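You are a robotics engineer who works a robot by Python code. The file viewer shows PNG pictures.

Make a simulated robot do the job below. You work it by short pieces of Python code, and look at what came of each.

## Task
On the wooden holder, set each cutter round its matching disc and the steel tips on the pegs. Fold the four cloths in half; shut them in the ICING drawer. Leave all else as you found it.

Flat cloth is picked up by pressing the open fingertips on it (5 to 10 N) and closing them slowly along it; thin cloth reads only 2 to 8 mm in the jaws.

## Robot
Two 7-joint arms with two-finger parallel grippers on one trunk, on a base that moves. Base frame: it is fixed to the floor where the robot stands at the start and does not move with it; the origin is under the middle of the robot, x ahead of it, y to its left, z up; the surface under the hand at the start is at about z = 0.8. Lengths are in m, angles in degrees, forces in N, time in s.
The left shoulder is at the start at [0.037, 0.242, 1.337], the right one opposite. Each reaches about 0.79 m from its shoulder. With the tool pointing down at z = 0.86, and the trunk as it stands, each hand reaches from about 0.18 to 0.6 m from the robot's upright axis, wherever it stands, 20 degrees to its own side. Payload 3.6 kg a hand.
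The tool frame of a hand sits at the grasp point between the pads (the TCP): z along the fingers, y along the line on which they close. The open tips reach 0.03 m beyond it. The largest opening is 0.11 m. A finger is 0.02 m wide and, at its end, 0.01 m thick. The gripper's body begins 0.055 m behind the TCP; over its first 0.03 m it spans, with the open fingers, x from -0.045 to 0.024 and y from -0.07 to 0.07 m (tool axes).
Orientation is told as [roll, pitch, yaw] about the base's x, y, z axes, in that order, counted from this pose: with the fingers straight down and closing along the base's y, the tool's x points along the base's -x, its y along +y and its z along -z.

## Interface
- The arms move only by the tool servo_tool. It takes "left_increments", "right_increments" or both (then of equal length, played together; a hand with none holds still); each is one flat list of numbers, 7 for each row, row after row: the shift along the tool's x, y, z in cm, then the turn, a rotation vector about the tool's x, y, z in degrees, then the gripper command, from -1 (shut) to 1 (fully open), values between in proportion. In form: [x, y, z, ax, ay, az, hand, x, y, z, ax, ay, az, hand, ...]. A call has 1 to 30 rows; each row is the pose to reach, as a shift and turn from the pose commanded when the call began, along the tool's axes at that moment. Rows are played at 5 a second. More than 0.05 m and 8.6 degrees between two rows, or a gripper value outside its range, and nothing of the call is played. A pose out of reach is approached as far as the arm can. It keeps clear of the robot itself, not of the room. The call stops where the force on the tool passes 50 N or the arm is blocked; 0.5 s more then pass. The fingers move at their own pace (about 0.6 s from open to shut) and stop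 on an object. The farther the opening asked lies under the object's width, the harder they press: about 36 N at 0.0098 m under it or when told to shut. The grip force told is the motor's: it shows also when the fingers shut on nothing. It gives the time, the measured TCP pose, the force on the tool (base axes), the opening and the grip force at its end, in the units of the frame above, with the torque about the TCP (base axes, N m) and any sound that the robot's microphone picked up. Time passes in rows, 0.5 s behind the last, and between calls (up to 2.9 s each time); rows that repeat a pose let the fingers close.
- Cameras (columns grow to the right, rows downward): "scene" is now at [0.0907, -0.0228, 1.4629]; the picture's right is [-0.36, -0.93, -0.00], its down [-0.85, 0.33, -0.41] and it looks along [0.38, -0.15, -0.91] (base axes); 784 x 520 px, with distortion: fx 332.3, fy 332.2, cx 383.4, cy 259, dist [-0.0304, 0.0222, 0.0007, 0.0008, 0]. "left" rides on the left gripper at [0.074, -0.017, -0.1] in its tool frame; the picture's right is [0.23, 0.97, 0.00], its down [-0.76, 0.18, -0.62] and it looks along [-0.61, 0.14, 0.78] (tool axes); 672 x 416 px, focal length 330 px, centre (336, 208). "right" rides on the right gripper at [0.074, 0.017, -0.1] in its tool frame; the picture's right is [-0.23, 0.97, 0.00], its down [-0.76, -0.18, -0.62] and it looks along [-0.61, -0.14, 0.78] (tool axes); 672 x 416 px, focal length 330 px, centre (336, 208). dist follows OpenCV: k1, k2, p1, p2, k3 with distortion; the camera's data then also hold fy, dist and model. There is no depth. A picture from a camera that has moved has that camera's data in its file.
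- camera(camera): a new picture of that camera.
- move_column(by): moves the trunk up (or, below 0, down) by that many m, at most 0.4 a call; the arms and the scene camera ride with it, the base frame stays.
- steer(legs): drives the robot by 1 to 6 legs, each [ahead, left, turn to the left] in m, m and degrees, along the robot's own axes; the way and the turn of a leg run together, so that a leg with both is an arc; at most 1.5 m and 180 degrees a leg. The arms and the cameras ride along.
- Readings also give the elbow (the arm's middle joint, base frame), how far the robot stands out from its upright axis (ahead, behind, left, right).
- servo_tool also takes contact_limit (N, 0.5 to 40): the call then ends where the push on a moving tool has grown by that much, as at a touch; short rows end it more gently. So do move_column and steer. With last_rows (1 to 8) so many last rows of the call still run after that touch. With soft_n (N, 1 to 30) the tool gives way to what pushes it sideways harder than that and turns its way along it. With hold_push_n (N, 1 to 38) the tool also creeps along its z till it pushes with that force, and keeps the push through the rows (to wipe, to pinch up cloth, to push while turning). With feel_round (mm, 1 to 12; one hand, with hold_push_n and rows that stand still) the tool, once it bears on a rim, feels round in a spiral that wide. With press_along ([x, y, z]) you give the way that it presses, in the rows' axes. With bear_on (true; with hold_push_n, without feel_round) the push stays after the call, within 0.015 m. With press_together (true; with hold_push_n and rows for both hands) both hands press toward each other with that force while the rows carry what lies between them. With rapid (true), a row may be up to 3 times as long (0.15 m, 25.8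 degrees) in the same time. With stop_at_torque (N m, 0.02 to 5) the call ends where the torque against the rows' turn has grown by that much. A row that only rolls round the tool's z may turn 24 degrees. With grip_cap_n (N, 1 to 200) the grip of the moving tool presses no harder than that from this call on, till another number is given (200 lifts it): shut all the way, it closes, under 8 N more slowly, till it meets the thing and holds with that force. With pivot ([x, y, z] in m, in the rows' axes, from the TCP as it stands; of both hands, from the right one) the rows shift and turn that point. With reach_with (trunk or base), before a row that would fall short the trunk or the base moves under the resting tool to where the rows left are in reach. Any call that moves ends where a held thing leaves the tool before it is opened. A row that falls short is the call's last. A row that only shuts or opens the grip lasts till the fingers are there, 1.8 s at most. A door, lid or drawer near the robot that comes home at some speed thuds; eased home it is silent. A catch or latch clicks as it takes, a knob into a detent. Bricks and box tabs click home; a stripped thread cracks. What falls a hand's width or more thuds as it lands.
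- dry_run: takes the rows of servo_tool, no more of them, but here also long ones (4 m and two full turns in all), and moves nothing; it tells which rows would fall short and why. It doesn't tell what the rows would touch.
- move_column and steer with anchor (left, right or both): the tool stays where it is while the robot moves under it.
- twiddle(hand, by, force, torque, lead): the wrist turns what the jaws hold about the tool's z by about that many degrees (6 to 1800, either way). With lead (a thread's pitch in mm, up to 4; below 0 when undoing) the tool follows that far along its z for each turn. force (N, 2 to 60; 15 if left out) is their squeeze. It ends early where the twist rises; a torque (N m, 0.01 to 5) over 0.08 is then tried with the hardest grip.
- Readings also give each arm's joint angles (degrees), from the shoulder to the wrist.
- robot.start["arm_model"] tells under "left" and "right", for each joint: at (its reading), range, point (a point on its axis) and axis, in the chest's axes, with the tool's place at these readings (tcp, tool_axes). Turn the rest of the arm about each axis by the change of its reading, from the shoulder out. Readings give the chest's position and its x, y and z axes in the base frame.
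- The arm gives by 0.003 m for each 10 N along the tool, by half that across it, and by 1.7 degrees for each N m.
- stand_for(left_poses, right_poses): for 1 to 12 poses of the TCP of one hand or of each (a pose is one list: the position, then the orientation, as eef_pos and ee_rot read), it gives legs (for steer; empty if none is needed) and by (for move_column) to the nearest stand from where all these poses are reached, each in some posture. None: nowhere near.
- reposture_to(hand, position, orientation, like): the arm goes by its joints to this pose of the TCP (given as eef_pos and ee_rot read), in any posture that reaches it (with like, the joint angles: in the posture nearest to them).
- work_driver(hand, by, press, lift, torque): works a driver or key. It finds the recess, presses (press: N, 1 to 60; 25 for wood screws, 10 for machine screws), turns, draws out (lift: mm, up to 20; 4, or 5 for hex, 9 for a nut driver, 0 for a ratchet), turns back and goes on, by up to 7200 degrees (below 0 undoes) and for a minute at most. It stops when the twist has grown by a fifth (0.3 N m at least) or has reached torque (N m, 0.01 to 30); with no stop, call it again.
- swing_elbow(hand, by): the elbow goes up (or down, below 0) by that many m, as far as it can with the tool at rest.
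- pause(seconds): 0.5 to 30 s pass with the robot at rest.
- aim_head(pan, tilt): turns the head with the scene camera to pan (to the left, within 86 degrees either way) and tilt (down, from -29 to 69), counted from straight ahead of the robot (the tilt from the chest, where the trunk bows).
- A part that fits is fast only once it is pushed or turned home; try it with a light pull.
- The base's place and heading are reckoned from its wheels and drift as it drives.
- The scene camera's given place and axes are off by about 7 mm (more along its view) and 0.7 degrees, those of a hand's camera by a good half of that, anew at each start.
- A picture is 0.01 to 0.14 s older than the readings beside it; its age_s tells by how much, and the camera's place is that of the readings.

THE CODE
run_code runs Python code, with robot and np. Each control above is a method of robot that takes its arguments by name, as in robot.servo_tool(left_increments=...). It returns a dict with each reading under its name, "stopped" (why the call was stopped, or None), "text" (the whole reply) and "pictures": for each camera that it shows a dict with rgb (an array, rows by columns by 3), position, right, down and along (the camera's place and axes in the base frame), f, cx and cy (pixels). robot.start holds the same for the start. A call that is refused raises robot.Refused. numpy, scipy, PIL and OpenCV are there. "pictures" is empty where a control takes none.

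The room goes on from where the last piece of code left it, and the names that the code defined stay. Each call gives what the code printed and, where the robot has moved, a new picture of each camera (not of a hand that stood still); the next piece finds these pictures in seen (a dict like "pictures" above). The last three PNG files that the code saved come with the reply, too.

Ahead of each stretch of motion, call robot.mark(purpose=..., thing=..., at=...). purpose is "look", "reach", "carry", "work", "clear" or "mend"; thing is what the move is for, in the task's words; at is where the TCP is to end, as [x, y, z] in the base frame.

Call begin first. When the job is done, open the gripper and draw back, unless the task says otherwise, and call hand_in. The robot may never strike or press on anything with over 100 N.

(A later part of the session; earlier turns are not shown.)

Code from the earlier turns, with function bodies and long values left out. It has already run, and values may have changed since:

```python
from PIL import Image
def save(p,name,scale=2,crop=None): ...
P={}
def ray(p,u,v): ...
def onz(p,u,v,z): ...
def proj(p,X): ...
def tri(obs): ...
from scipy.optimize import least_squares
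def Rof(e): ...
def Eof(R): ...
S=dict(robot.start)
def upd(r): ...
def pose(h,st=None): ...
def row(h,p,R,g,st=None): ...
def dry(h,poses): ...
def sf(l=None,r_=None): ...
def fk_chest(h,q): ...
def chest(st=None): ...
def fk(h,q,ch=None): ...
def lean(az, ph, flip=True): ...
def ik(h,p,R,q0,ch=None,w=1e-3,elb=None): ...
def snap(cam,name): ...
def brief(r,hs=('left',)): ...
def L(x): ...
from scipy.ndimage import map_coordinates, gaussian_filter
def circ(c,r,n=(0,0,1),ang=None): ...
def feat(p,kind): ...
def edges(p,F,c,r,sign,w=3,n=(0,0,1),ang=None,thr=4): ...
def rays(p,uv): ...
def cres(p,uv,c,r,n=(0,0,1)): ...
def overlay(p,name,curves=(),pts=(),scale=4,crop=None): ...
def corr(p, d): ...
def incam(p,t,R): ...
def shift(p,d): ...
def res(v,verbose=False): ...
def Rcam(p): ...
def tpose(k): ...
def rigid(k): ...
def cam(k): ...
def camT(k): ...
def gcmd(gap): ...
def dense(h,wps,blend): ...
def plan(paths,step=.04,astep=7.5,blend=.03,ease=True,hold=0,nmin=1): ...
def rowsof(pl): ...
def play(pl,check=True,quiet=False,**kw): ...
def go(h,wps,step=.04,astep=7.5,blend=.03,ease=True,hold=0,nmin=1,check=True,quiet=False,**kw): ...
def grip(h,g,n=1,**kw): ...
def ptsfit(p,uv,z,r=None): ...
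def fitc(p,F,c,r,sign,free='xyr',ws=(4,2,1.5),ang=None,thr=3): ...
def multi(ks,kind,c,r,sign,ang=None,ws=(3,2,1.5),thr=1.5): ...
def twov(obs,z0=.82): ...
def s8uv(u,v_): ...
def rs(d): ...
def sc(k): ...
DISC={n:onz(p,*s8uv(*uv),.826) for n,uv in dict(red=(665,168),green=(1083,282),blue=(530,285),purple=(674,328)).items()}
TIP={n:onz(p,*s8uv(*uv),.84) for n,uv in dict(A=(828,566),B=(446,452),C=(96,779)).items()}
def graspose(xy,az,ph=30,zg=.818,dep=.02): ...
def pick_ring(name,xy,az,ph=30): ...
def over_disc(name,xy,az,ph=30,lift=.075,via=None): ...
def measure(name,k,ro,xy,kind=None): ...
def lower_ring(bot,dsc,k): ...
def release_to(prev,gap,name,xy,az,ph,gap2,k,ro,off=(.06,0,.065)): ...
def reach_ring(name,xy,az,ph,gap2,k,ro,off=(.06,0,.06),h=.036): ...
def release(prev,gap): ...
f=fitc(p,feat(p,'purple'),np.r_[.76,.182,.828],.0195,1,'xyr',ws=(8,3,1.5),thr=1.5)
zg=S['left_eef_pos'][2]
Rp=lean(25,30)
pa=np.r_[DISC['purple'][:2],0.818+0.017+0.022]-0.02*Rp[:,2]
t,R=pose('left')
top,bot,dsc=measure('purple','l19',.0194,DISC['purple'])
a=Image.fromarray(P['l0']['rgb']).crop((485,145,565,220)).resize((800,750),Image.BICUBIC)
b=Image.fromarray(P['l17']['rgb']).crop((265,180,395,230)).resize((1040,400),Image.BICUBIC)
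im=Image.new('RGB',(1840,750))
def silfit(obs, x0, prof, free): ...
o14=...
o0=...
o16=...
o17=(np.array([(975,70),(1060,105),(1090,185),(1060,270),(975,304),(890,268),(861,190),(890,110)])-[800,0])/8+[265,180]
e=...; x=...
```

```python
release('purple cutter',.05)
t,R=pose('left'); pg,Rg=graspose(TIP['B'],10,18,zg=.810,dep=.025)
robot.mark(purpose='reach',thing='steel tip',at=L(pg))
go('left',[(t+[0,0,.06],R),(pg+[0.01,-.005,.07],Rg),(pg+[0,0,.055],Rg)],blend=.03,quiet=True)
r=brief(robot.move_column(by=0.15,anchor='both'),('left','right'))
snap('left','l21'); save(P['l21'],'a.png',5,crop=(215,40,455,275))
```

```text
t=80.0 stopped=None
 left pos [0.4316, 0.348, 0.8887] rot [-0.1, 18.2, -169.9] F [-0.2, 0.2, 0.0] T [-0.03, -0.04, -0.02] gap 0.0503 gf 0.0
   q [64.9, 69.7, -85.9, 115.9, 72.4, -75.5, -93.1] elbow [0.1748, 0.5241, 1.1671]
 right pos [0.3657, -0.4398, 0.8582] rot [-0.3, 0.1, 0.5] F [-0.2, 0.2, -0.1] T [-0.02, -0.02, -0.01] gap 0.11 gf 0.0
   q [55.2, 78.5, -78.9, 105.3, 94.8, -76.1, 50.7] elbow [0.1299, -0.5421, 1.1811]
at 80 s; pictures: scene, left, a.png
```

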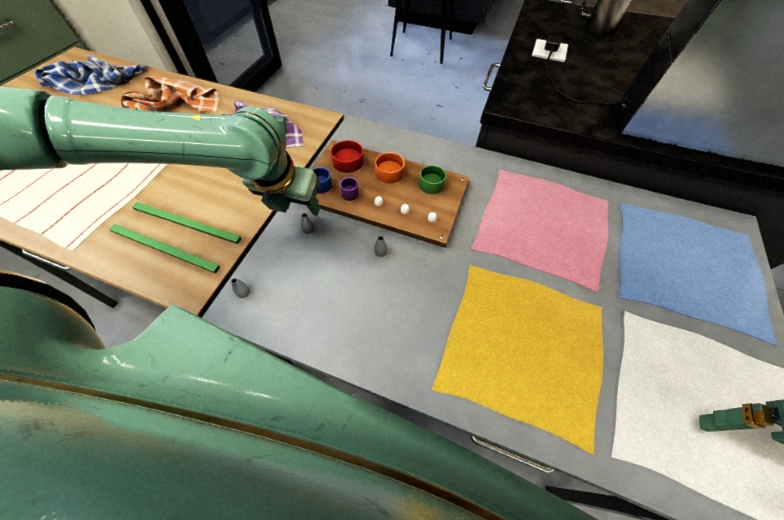

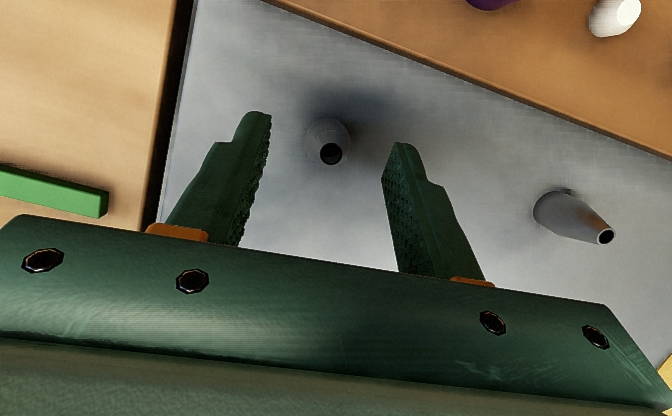

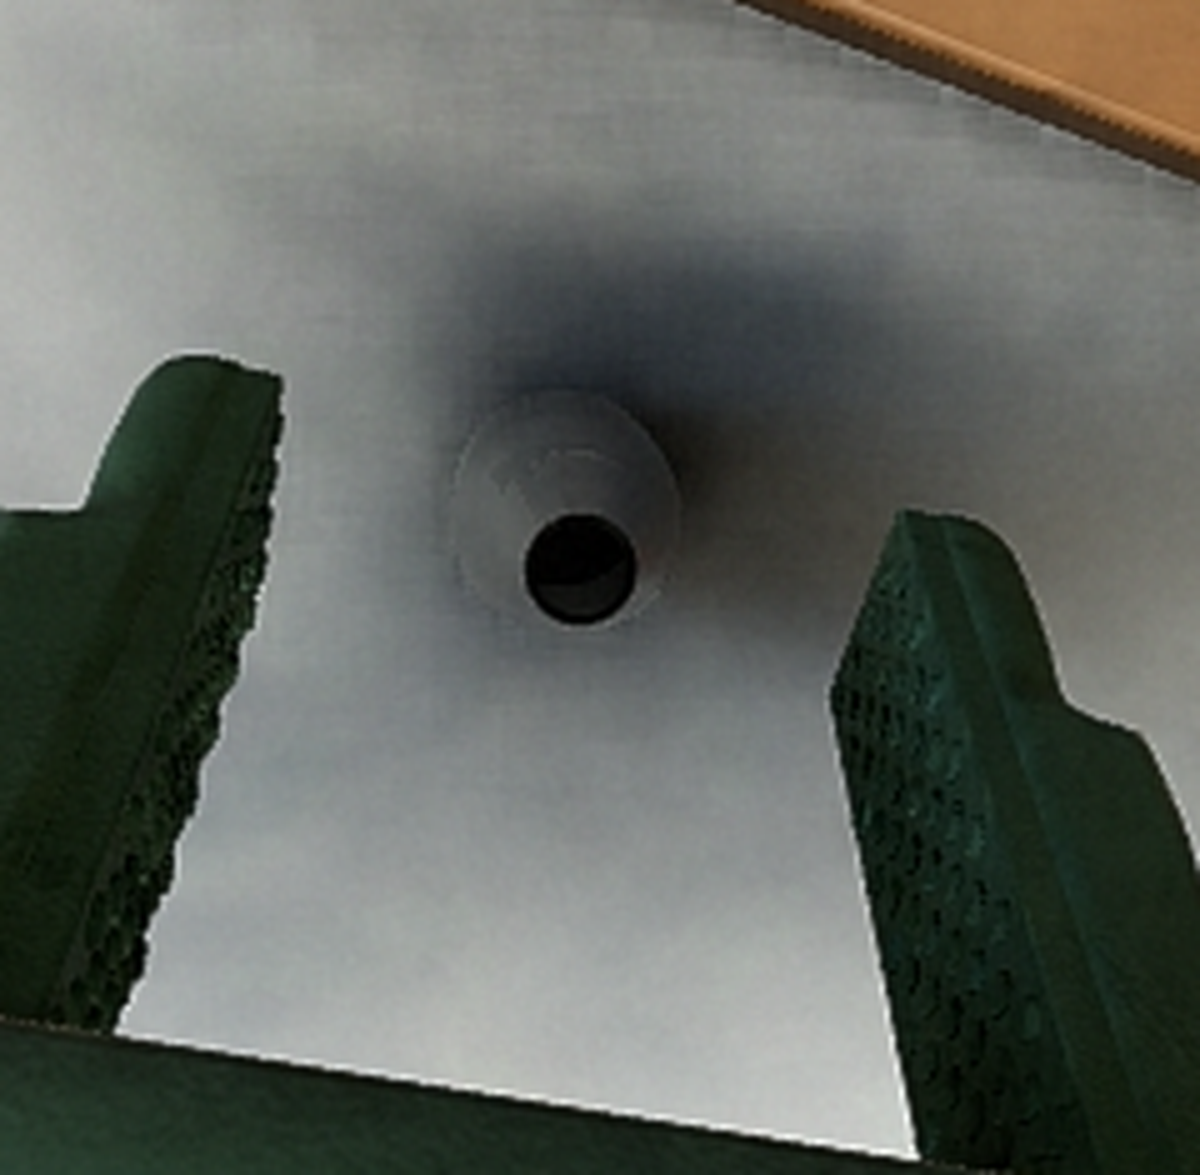

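```python
def hole(k,X,z=None,r=.0041):
    p=cam(k); X=np.array(X,float); X[2]=z or X[2]
    uv=proj(p,X)[0]; lum=gaussian_filter(feat(p,'lum'),3); u0,v0=int(uv[0]),int(uv[1]); w=lum[v0-12:v0+13,u0-12:u0+13]; j,i=np.unravel_index(w.argmin(),w.shape)
    X=onz(p,u0-12+i+.5,v0-12+j+.5,X[2])
    return fitc(p,feat(p,'lum'),X,r,-1,'xyr',ws=(5,3,1.5),thr=2)
def pick_tip(X,az,ph,k):
    pg,Rg=graspose(X,az,ph,zg=.810,dep=.025)
    robot.mark(purpose='reach',thing='steel tip',at=L(pg))
    go('left',[(pg+[0,0,.03],Rg),(pg,Rg,gcmd(.044))],step=.025,quiet=True,blend=.01)
    grip('left',-1,grip_cap_n=12); snap('left',k)
    t,R=tpose(k); h=hole(k,np.r_[X[:2],.842]); print('held top',h[:4]); return R.T@(np.r_[h[0][:2],.798]-t)
def over_peg(b,peg,az,ph,k,lift=(0,0,.075)):
    Rp=lean(az,ph); pa=np.r_[peg[:2],.815+.022]-Rp@b; t,R=pose('left')
    robot.mark(purpose='carry',thing='steel tip',at=L(pa-[0,0,.022]))
    go('left',[(t+lift,R),(pa+[-.012,0,.04],Rp),(pa,Rp)],blend=.03)
    snap('left',k); t,R=tpose(k); h=hole(k,t+R@b+[0,0,.044]); print('top',h[:4],'base by grasp',t+R@b); return h
hB=hole('l21',TIP['B'],.842); print(hB[:4])
bB=pick_tip(hB[0],10,18,'l22'); zg=S['left_eef_pos'][2]; print(bB)
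PEG=[np.array([.5525,.2357]),np.array([.5564,.1758]),np.array([.5603,.1159])]
h=over_peg(bB,PEG[0],5,18,'l23')
overlay(cam('l23'),'a.png',[circ(*h[:2])]+[circ(np.r_[q,.827],.0055) for q in PEG]+[circ(np.r_[q,.815],.01) for q in PEG],[],3.5,(200,40,640,300))
```

```text
(array([0.4364, 0.346 , 0.842 ]), np.float64(0.005381278121940491), 90, 0.036417600022282136)
t=83.2 stopped=None
 left pos [0.4289, 0.3448, 0.8342] rot [0.0, 17.9, -169.9] F [-0.3, 0.1, 0.3] T [-0.01, -0.04, -0.01] gap 0.0255 gf 10.2
   q [59.1, 65.6, -87.6, 109.7, 64.3, -68.6, -93.2] elbow [0.1831, 0.5141, 1.1431]
  left joints allow a turn about the tool's z of: [80.0, -270.0]
held top (array([0.4358, 0.3458, 0.842 ]), np.float64(0.005436004848303427), 77, 0.09223427250177114)
[-0.0044  0.0002  0.0366]
t=85.9 stopped=None
 left pos [0.5442, 0.2352, 0.8726] rot [-0.2, 17.8, -174.9] F [-0.4, 0.3, 0.2] T [-0.05, -0.07, -0.02] gap 0.0255 gf 10.0
   q [68.6, 41.3, -83.3, 90.3, 76.9, -81.6, -97.3] elbow [0.284, 0.4262, 1.1211]
  left joints allow a turn about the tool's z of: [70.0, -320.0]
top (array([0.5538, 0.2413, 0.8804]), np.float64(0.0045346649260431336), 22, 0.33295685947475057) base by grasp [0.5511 0.2357 0.8364]
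at 86 s; pictures: scene, left, a.png
```

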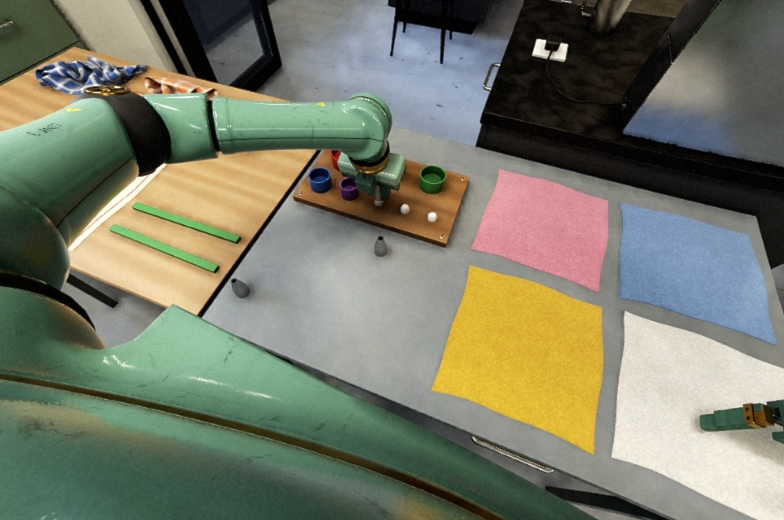

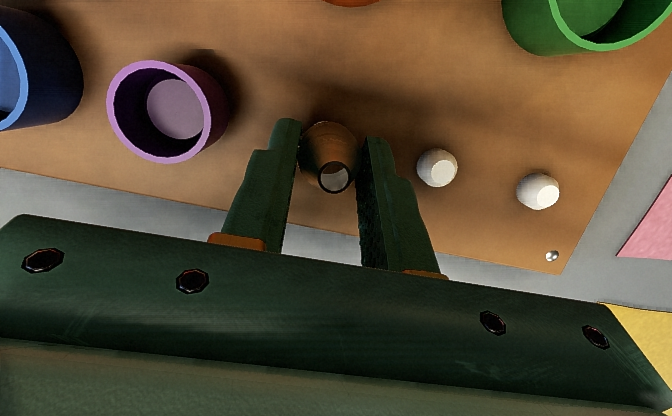

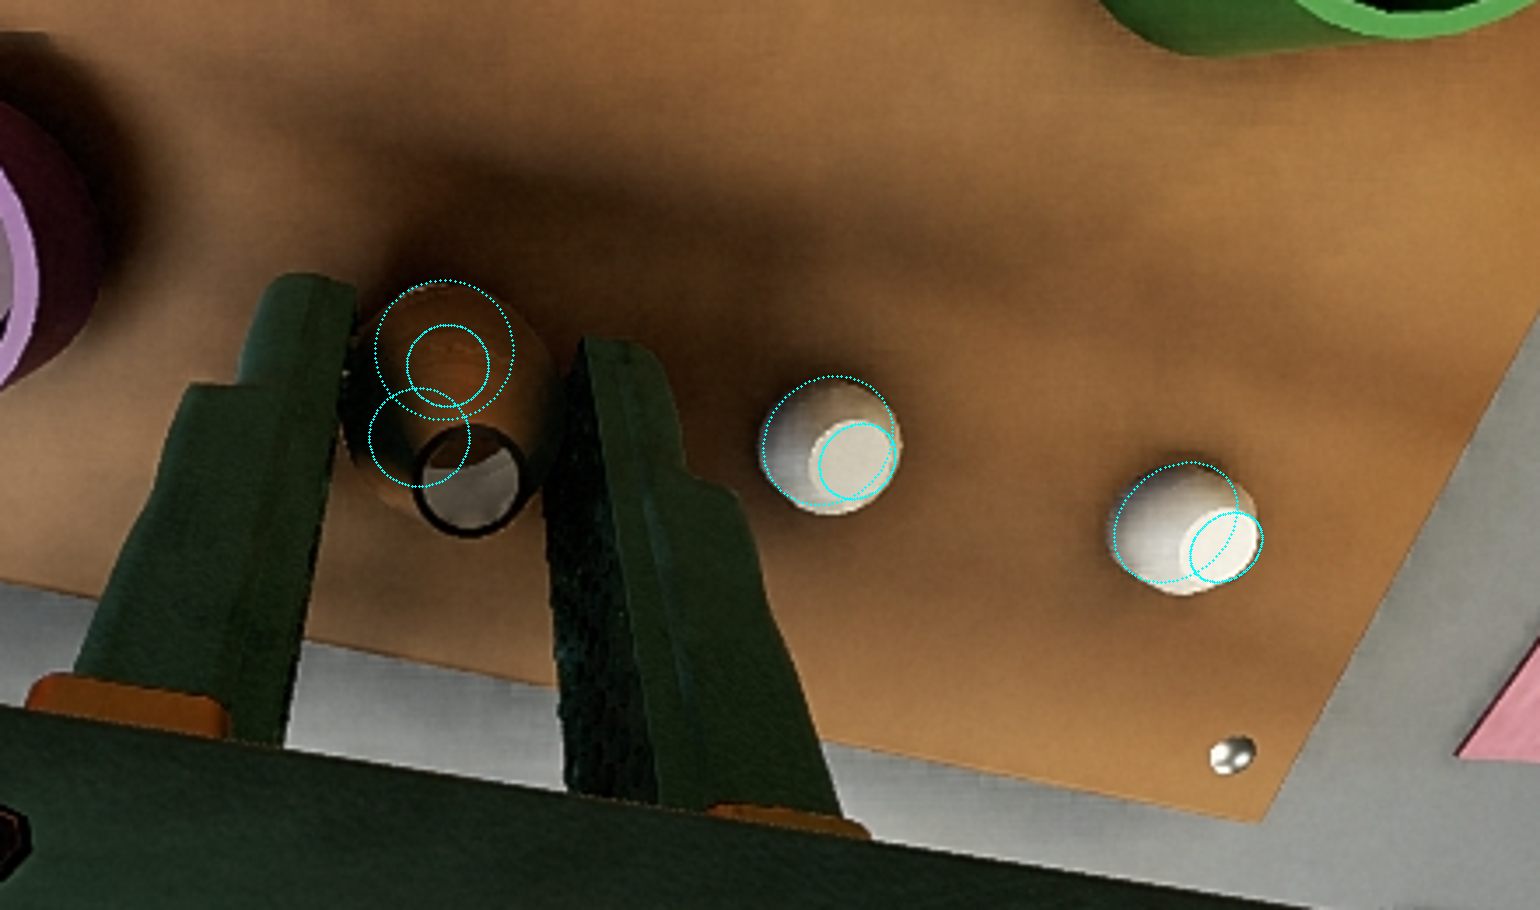

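```python
t,R=tpose('l23'); print('pred hole px',proj(cam('l23'),t+R@bB+[0,0,.044]), 'seen',onz(cam('l23'),334,177.4,(t+R@bB)[2]+.044))
print('peg2',onz(cam('l23'),200+852/3.5,40+459/3.5,.827),'peg3',onz(cam('l23'),200+1218/3.5,40+546/3.5,.827))
def lower_tip(b,peg,k0,k):
    t,R=tpose(k0); base=t+R@b; d=np.r_[peg[:2]-base[:2],0]; t,R=pose('left'); print('shift',d)
    go('left',[(t+d+[0,0,-.005],R),(t+d+[0,0,.815-base[2]-.006],R)],step=.004,ease=False,blend=0,contact_limit=3)
    snap('left',k); save(P[k],'a.png',3.5,(200,40,640,300)); print('rise',S['left_eef_pos'][2]-zg)
lower_tip(bB,np.array([.5525,.2362]),'l23','l24')
```

```text
pred hole px [[334.1611 177.8792]] seen [0.5513 0.2358 0.8804]
peg2 [0.5566 0.1768 0.827 ] peg3 [0.5602 0.1173 0.827 ]
shift [0.0014 0.0005 0.    ]
t=87.9 stopped=stopped in row 7 (left hand): the force on the tool changed by as much as was asked; the commanded pose now lies on the row's line, as far along as the tool got
 left pos [0.5462, 0.2356, 0.8519] rot [-0.2, 17.8, -175.0] F [-0.2, 0.1, 0.1] T [-0.02, -0.03, 0.0] gap 0.0255 gf 9.9
   q [67.3, 39.9, -84.9, 86.8, 74.6, -77.7, -99.1] elbow [0.285, 0.4189, 1.1149]
  left joints allow a turn about the tool's z of: [70.0, -280.0] | stopped in row 7 (left hand): the force on the tool changed by as much as was asked; the commanded pose now lies on the row's line, as far along as the tool got
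rise 0.017699999999999938
at 88 s; pictures: scene, left, a.png
```

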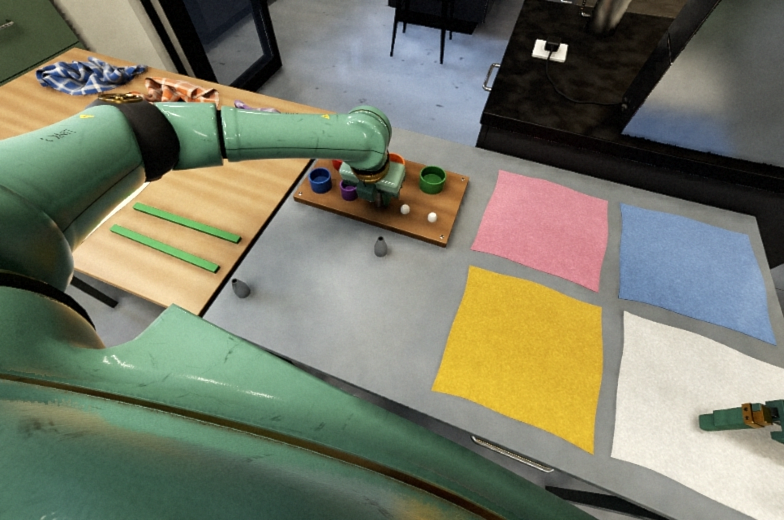

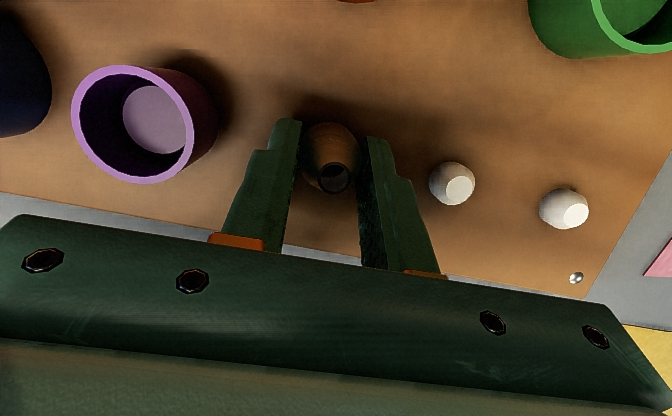

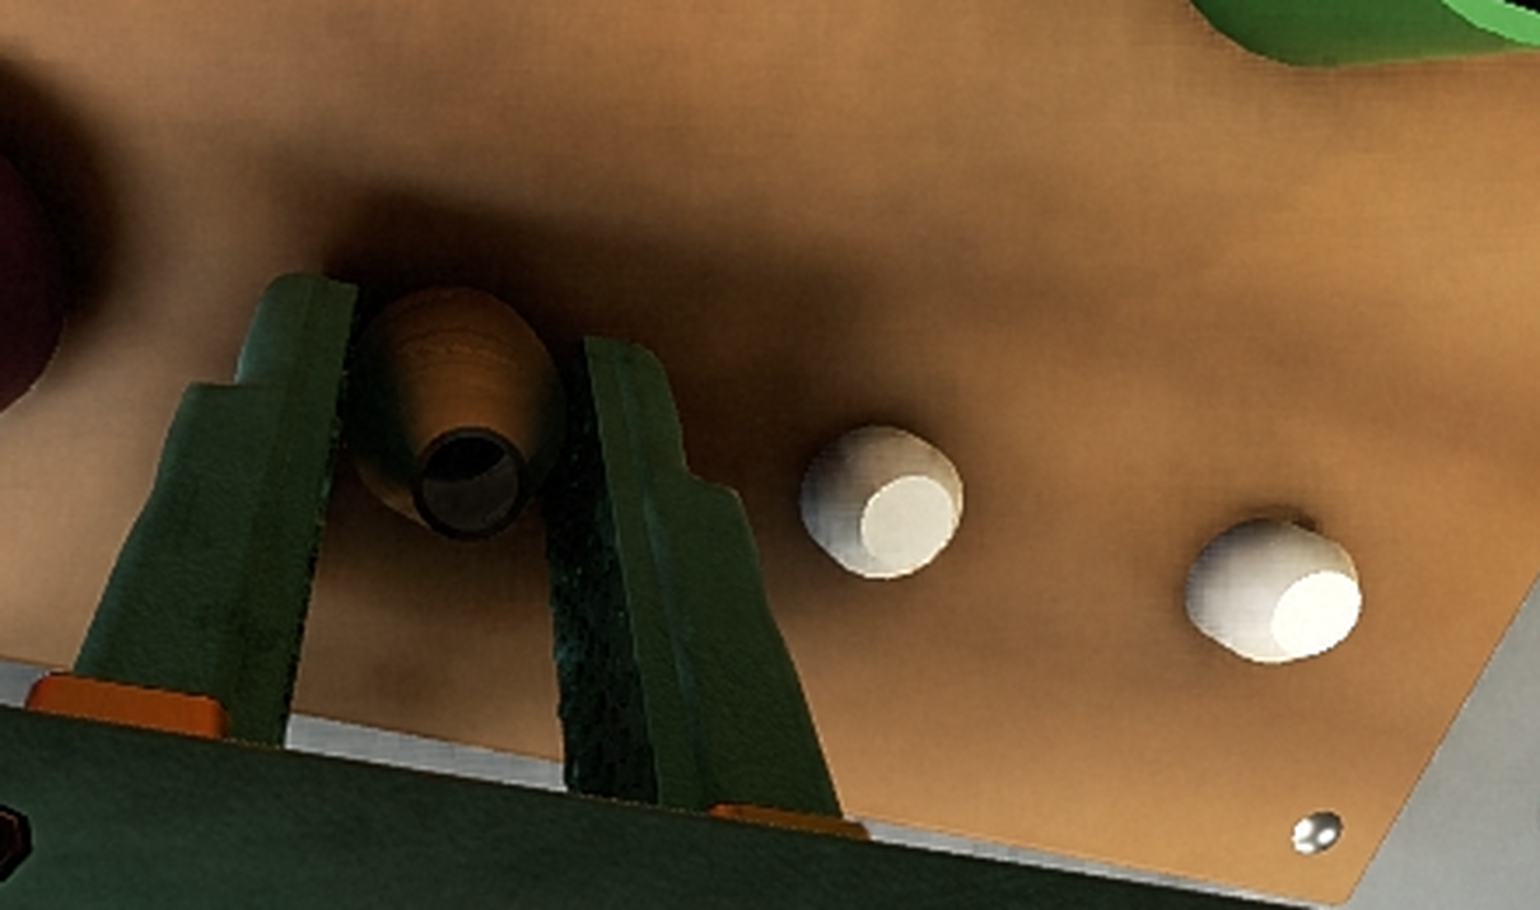

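```python
PEG[1]=np.array([.5565,.1763]); PEG[2]=np.array([.5602,.1166])
t,R=pose('left'); best=None
for az in (0,-15,15,-30,45,60):
    pg,Rg=graspose(TIP['C'],az,18,zg=.810,dep=.025)
    wp=[(t+[0,0,.065],R),(pg+[.05,-.015,.07],Rg,gcmd(.05)),(pg+[0,0,.048],Rg)]
    d=robot.dry_run(**rowsof(plan({'left':wp+[(pg,Rg)]})))['text']; print(az,d[:150])
    if 'every' in d and best is None: best=(az,wp,pg)
if best:
    azC=best[0]; release('steel tip',.038)
    robot.mark(purpose='reach',thing='steel tip',at=L(best[2]))
    go('left',best[1],blend=.03)
    snap('left','l25'); hC=hole('l25',TIP['C'],.842); print(hC[:4]); overlay(cam('l25'),'a.png',[circ(*hC[:2])],[],4,(215,40,455,275))
```

```text
0 every row is in reach
-15 every row is in reach
15 every row is in reach
-30 every row is in reach
45 every row is in reach
60 every row is in reach
t=91.8 stopped=None
 left pos [0.2506, 0.3857, 0.8807] rot [0.1, 18.2, 179.7] F [0.0, 0.1, -0.1] T [-0.03, -0.03, -0.01] gap 0.0503 gf 0.0
   q [48.5, 98.2, -94.9, 139.5, 42.0, -52.4, -97.9] elbow [0.0449, 0.5548, 1.247]
  left joints allow a turn about the tool's z of: [70.0, -280.0]
(array([0.2573, 0.379 , 0.842 ]), np.float64(0.005440299596477612), 84, 0.1340154427405282)
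at 92 s; pictures: scene, left, a.png
```

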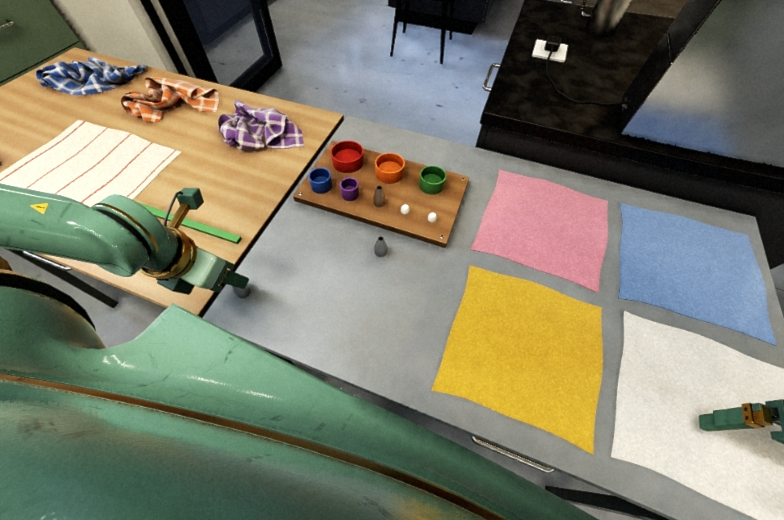

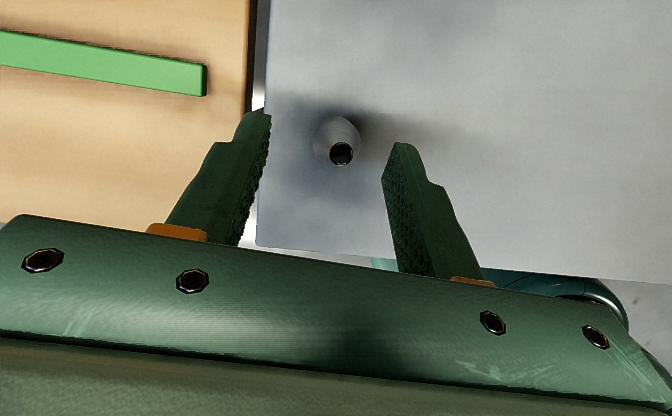

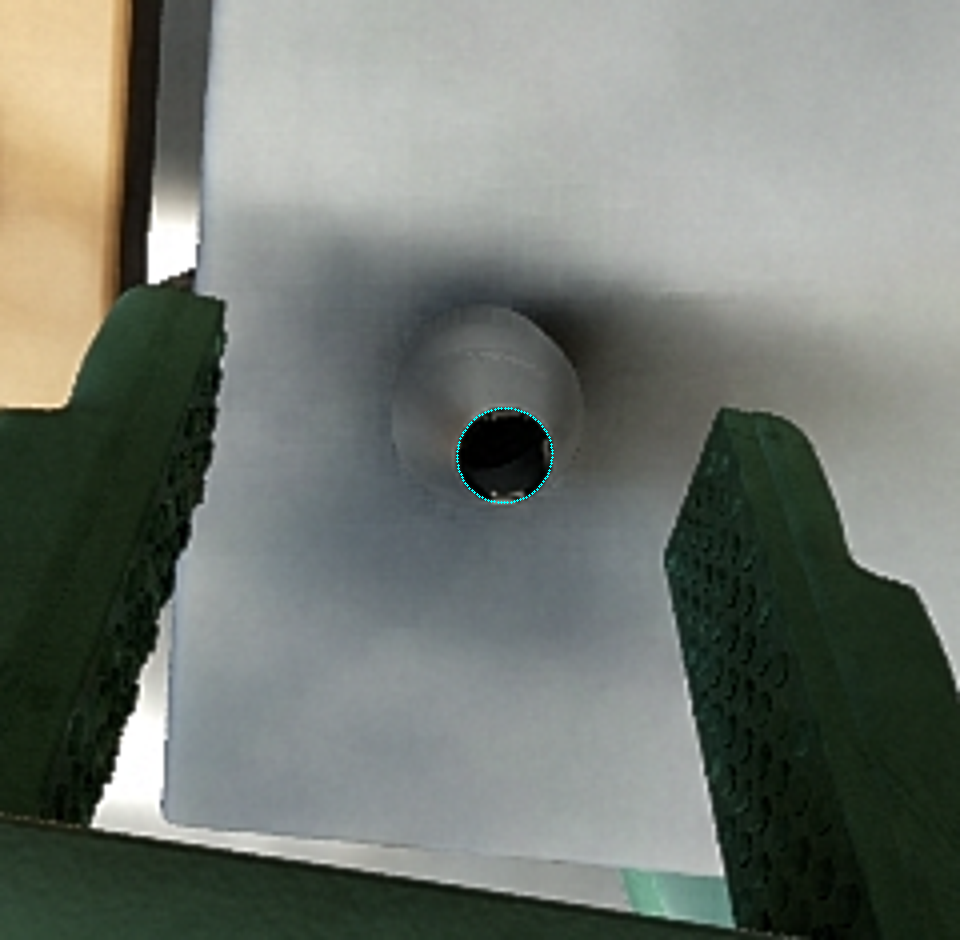

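```python
X,e=tri([(cam('l25'),204,80),(sc('s9'),217.5,268)]); print('stick end',X,e)
assert X[2]<0.86
def over_peg(b,peg,az,ph,k,lift=(0,0,.075)):
    Rp=lean(az,ph); pa=np.r_[peg[:2],.815+.022]-Rp@b; t,R=pose('left')
    robot.mark(purpose='carry',thing='steel tip',at=L(pa-[0,0,.022]))
    go('left',[(t+lift,R),(pa+[-.02,0,.04],Rp),(pa,Rp)],blend=.03)
    snap('left',k); t,R=tpose(k); print('base by grasp',t+R@b)
    overlay(cam(k),'a.png',[circ(t+R@b+[0,0,.044],.0054)]+[circ(np.r_[q,.827],.0055) for q in PEG[1:]]+[circ(np.r_[PEG[0],.859],.0054)],[],3.5,(130,40,570,300))
bC=pick_tip(hC[0],0,18,'l26'); zg=S['left_eef_pos'][2]; print(bC)
over_peg(bC,PEG[1],0,18,'l27',lift=np.array([.015,0,.065]))
```

```text
stick end [0.2745 0.4502 0.8121] [np.float64(0.5), np.float64(0.5)]
t=94.8 stopped=None
 left pos [0.2508, 0.3784, 0.8331] rot [0.1, 18.0, -179.8] F [-0.4, 0.3, -0.1] T [-0.04, -0.06, -0.01] gap 0.0253 gf 10.3
   q [45.2, 90.0, -98.2, 133.0, 32.4, -51.8, -89.8] elbow [0.073, 0.5539, 1.2119]
  left joints allow a turn about the tool's z of: [80.0, -260.0]
held top (array([0.2573, 0.3783, 0.842 ]), np.float64(0.004412677890846714), 43, 0.1587169959015309)
[-0.0046  0.0001  0.0354]
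t=97.9 stopped=None
 left pos [0.5502, 0.1756, 0.8729] rot [-0.2, 18.1, 179.9] F [-0.4, 0.3, 0.0] T [-0.05, -0.06, -0.02] gap 0.0251 gf 10.4
   q [69.4, 33.5, -84.4, 87.3, 76.2, -83.0, -97.2] elbow [0.3059, 0.389, 1.115]
  left joints allow a turn about the tool's z of: [70.0, -310.0]
base by grasp [0.5568 0.1756 0.8378]
at 98 s; pictures: scene, left, a.png
```

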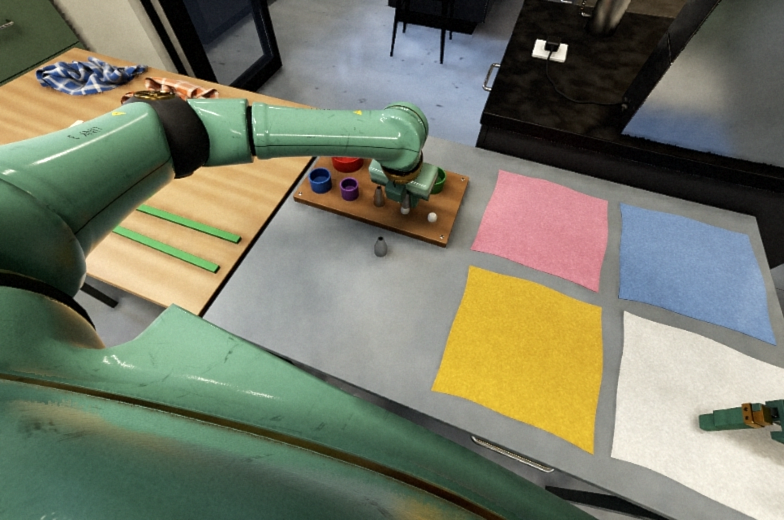

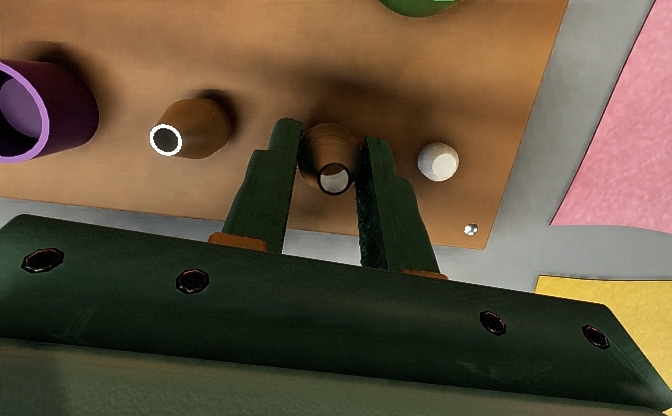

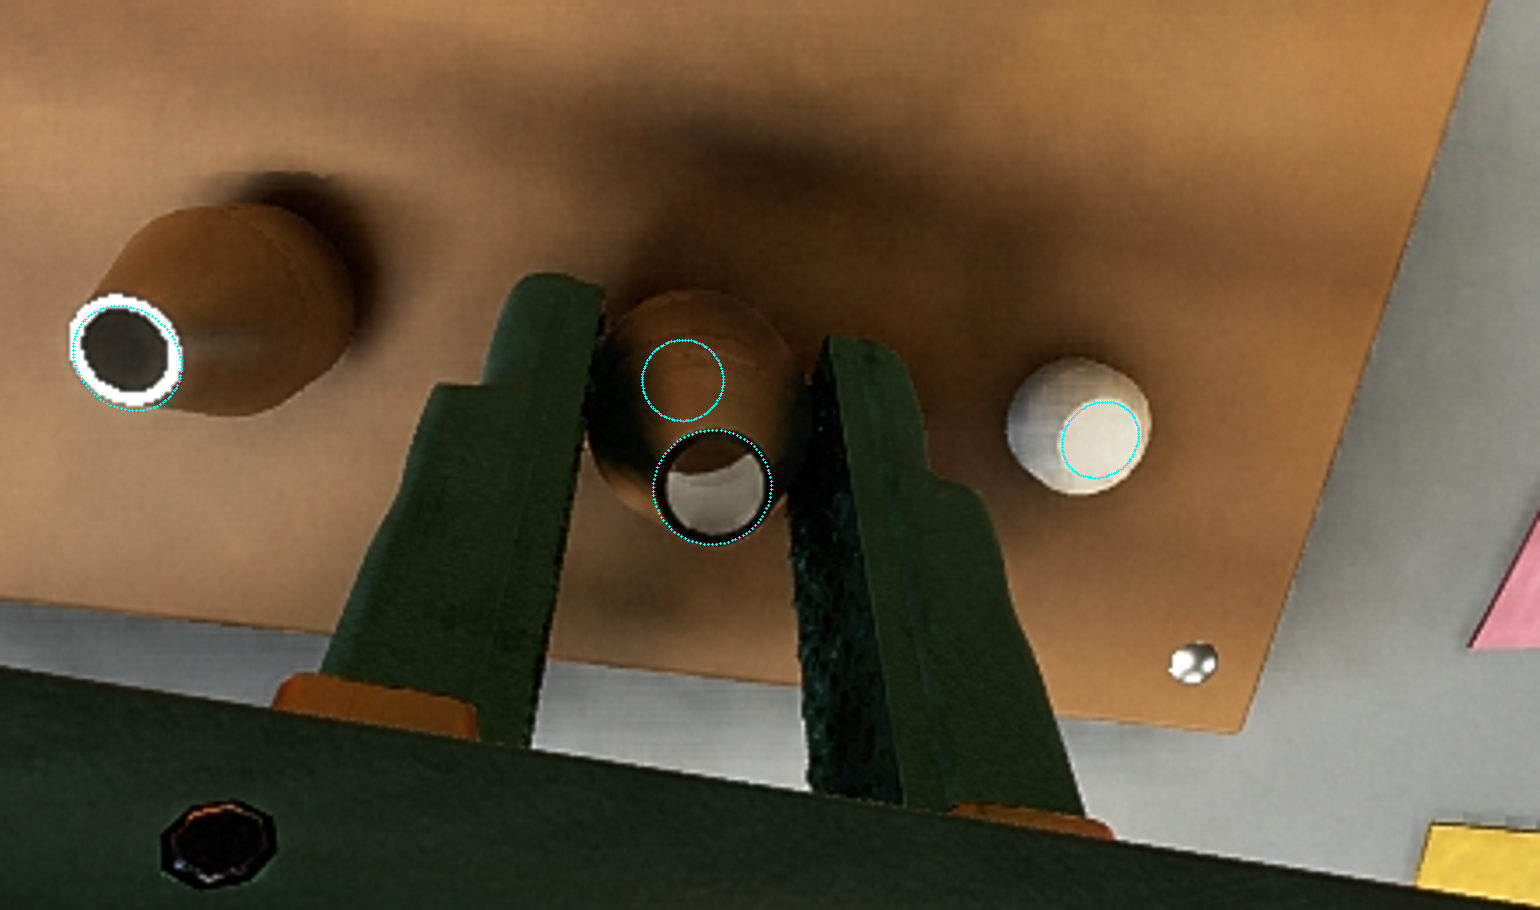

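```python
lower_tip(bC,PEG[1]+[.0003,.0002],'l27','l28')
if S['left_eef_pos'][2]-zg<0.0195:
    t,R=pose('left'); release('steel tip',.038)
    TIP['A']=np.array([.4502,.1837,.842]); pg,Rg=graspose(TIP['A'],-5,18,zg=.810,dep=.025)
    robot.mark(purpose='reach',thing='steel tip',at=L(pg))
    go('left',[(t+[0,0,.06],R),(pg+[.015,0,.07],Rg,gcmd(.05)),(pg+[0,0,.048],Rg)],blend=.03)
    snap('left','l29'); hA=hole('l29',TIP['A'],.842); print(hA[:4]); overlay(cam('l29'),'b.png',[circ(*hA[:2])],[],2)
```

```text
shift [0.     0.0009 0.    ]
t=100.0 stopped=stopped in row 8 (left hand): the force on the tool changed by as much as was asked; the commanded pose now lies on the row's line, as far along as the tool got
 left pos [0.5497, 0.177, 0.8508] rot [-0.2, 18.2, 180.0] F [-0.6, 0.1, 0.0] T [-0.02, -0.07, -0.01] gap 0.0251 gf 10.3
   q [67.2, 32.5, -84.8, 84.7, 73.4, -79.8, -98.8] elbow [0.303, 0.385, 1.1051]
  left joints allow a turn about the tool's z of: [70.0, -320.0] | stopped in row 8 (left hand): the force on the tool changed by as much as was asked; the commanded pose now lies on the row's line, as far along as the tool got
rise 0.01770000000000005
t=102.1 stopped=None
 left pos [0.4412, 0.1847, 0.8825] rot [0.4, 18.0, 175.2] F [-0.2, 0.3, -0.1] T [-0.04, -0.04, -0.02] gap 0.0509 gf 0.1
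   q [65.6, 46.5, -87.1, 115.1, 71.8, -88.3, -85.2] elbow [0.262, 0.4481, 1.1179]
  left joints allow a turn about the tool's z of: [90.0, -300.0]
(array([0.4501, 0.1837, 0.842 ]), np.float64(0.005426892791741915), 88, 0.031412514736433014)
at 102 s; pictures: scene, left, a.png, b.png
```

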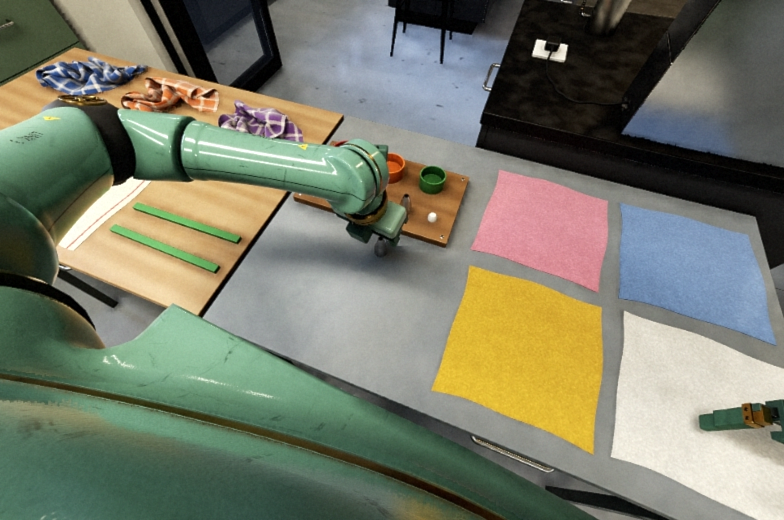

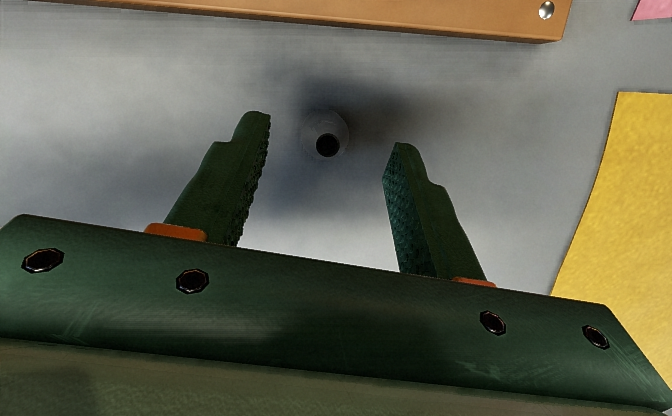

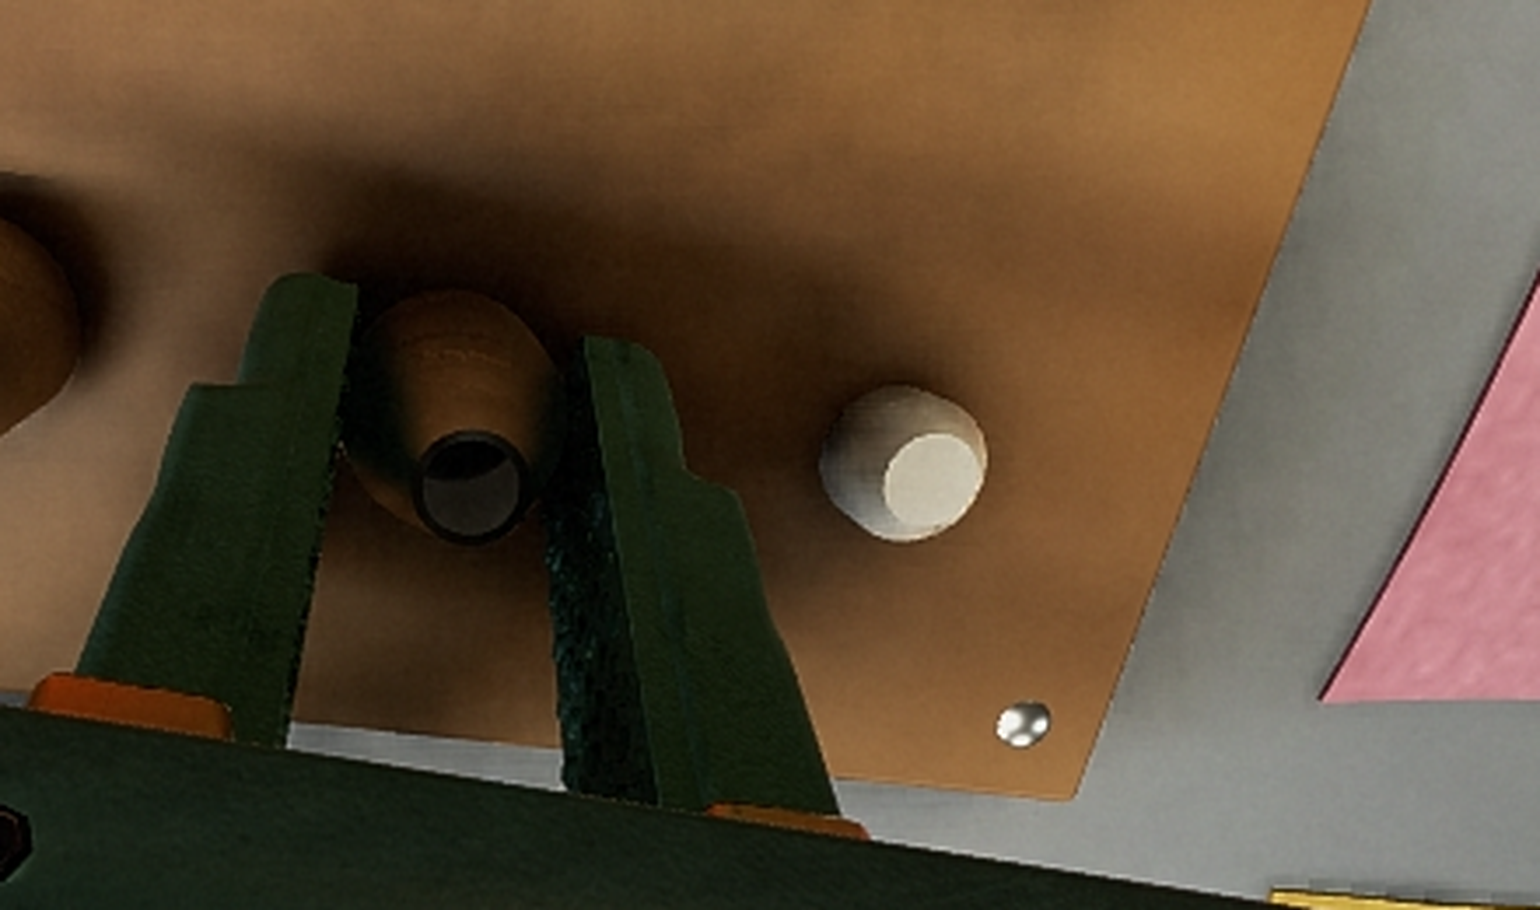

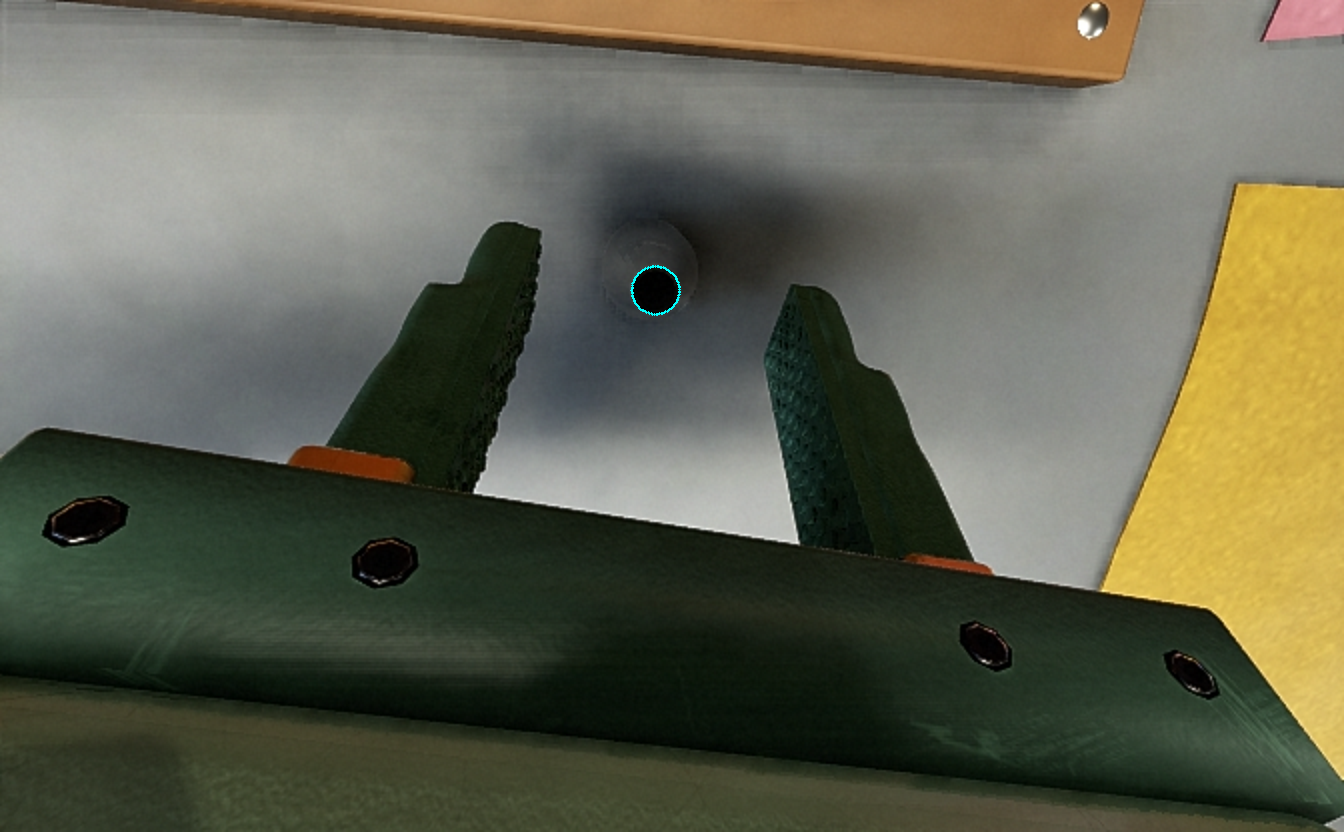

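```python
bA=pick_tip(hA[0],-5,18,'l30'); zg=S['left_eef_pos'][2]; print(bA)
over_peg(bA,PEG[2],-5,18,'l31',lift=np.array([0,0,.06]))
```

```text
t=105.1 stopped=None
 left pos [0.4432, 0.1846, 0.8335] rot [-0.3, 17.9, 174.6] F [-1.3, 0.3, 1.2] T [-0.04, -0.07, -0.02] gap 0.0255 gf 10.5
   q [60.8, 43.8, -88.6, 108.4, 64.5, -82.3, -88.6] elbow [0.258, 0.4369, 1.0959]
  left joints allow a turn about the tool's z of: [90.0, -310.0]
held top (array([0.4505, 0.1837, 0.842 ]), np.float64(0.005437524746237813), 75, 0.0811267749280969)
[-0.0038  0.0004  0.0361]
t=106.9 stopped=None
 left pos [0.5527, 0.1183, 0.8727] rot [-0.1, 18.0, 175.2] F [-0.5, 0.3, 0.1] T [-0.06, -0.07, 0.0] gap 0.0255 gf 10.4
   q [69.4, 25.5, -84.1, 83.3, 76.0, -84.6, -98.4] elbow [0.322, 0.35, 1.107]
  left joints allow a turn about the tool's z of: [70.0, -310.0]
base by grasp [0.5601 0.1174 0.8372]
at 107 s; pictures: scene, left, a.png
```

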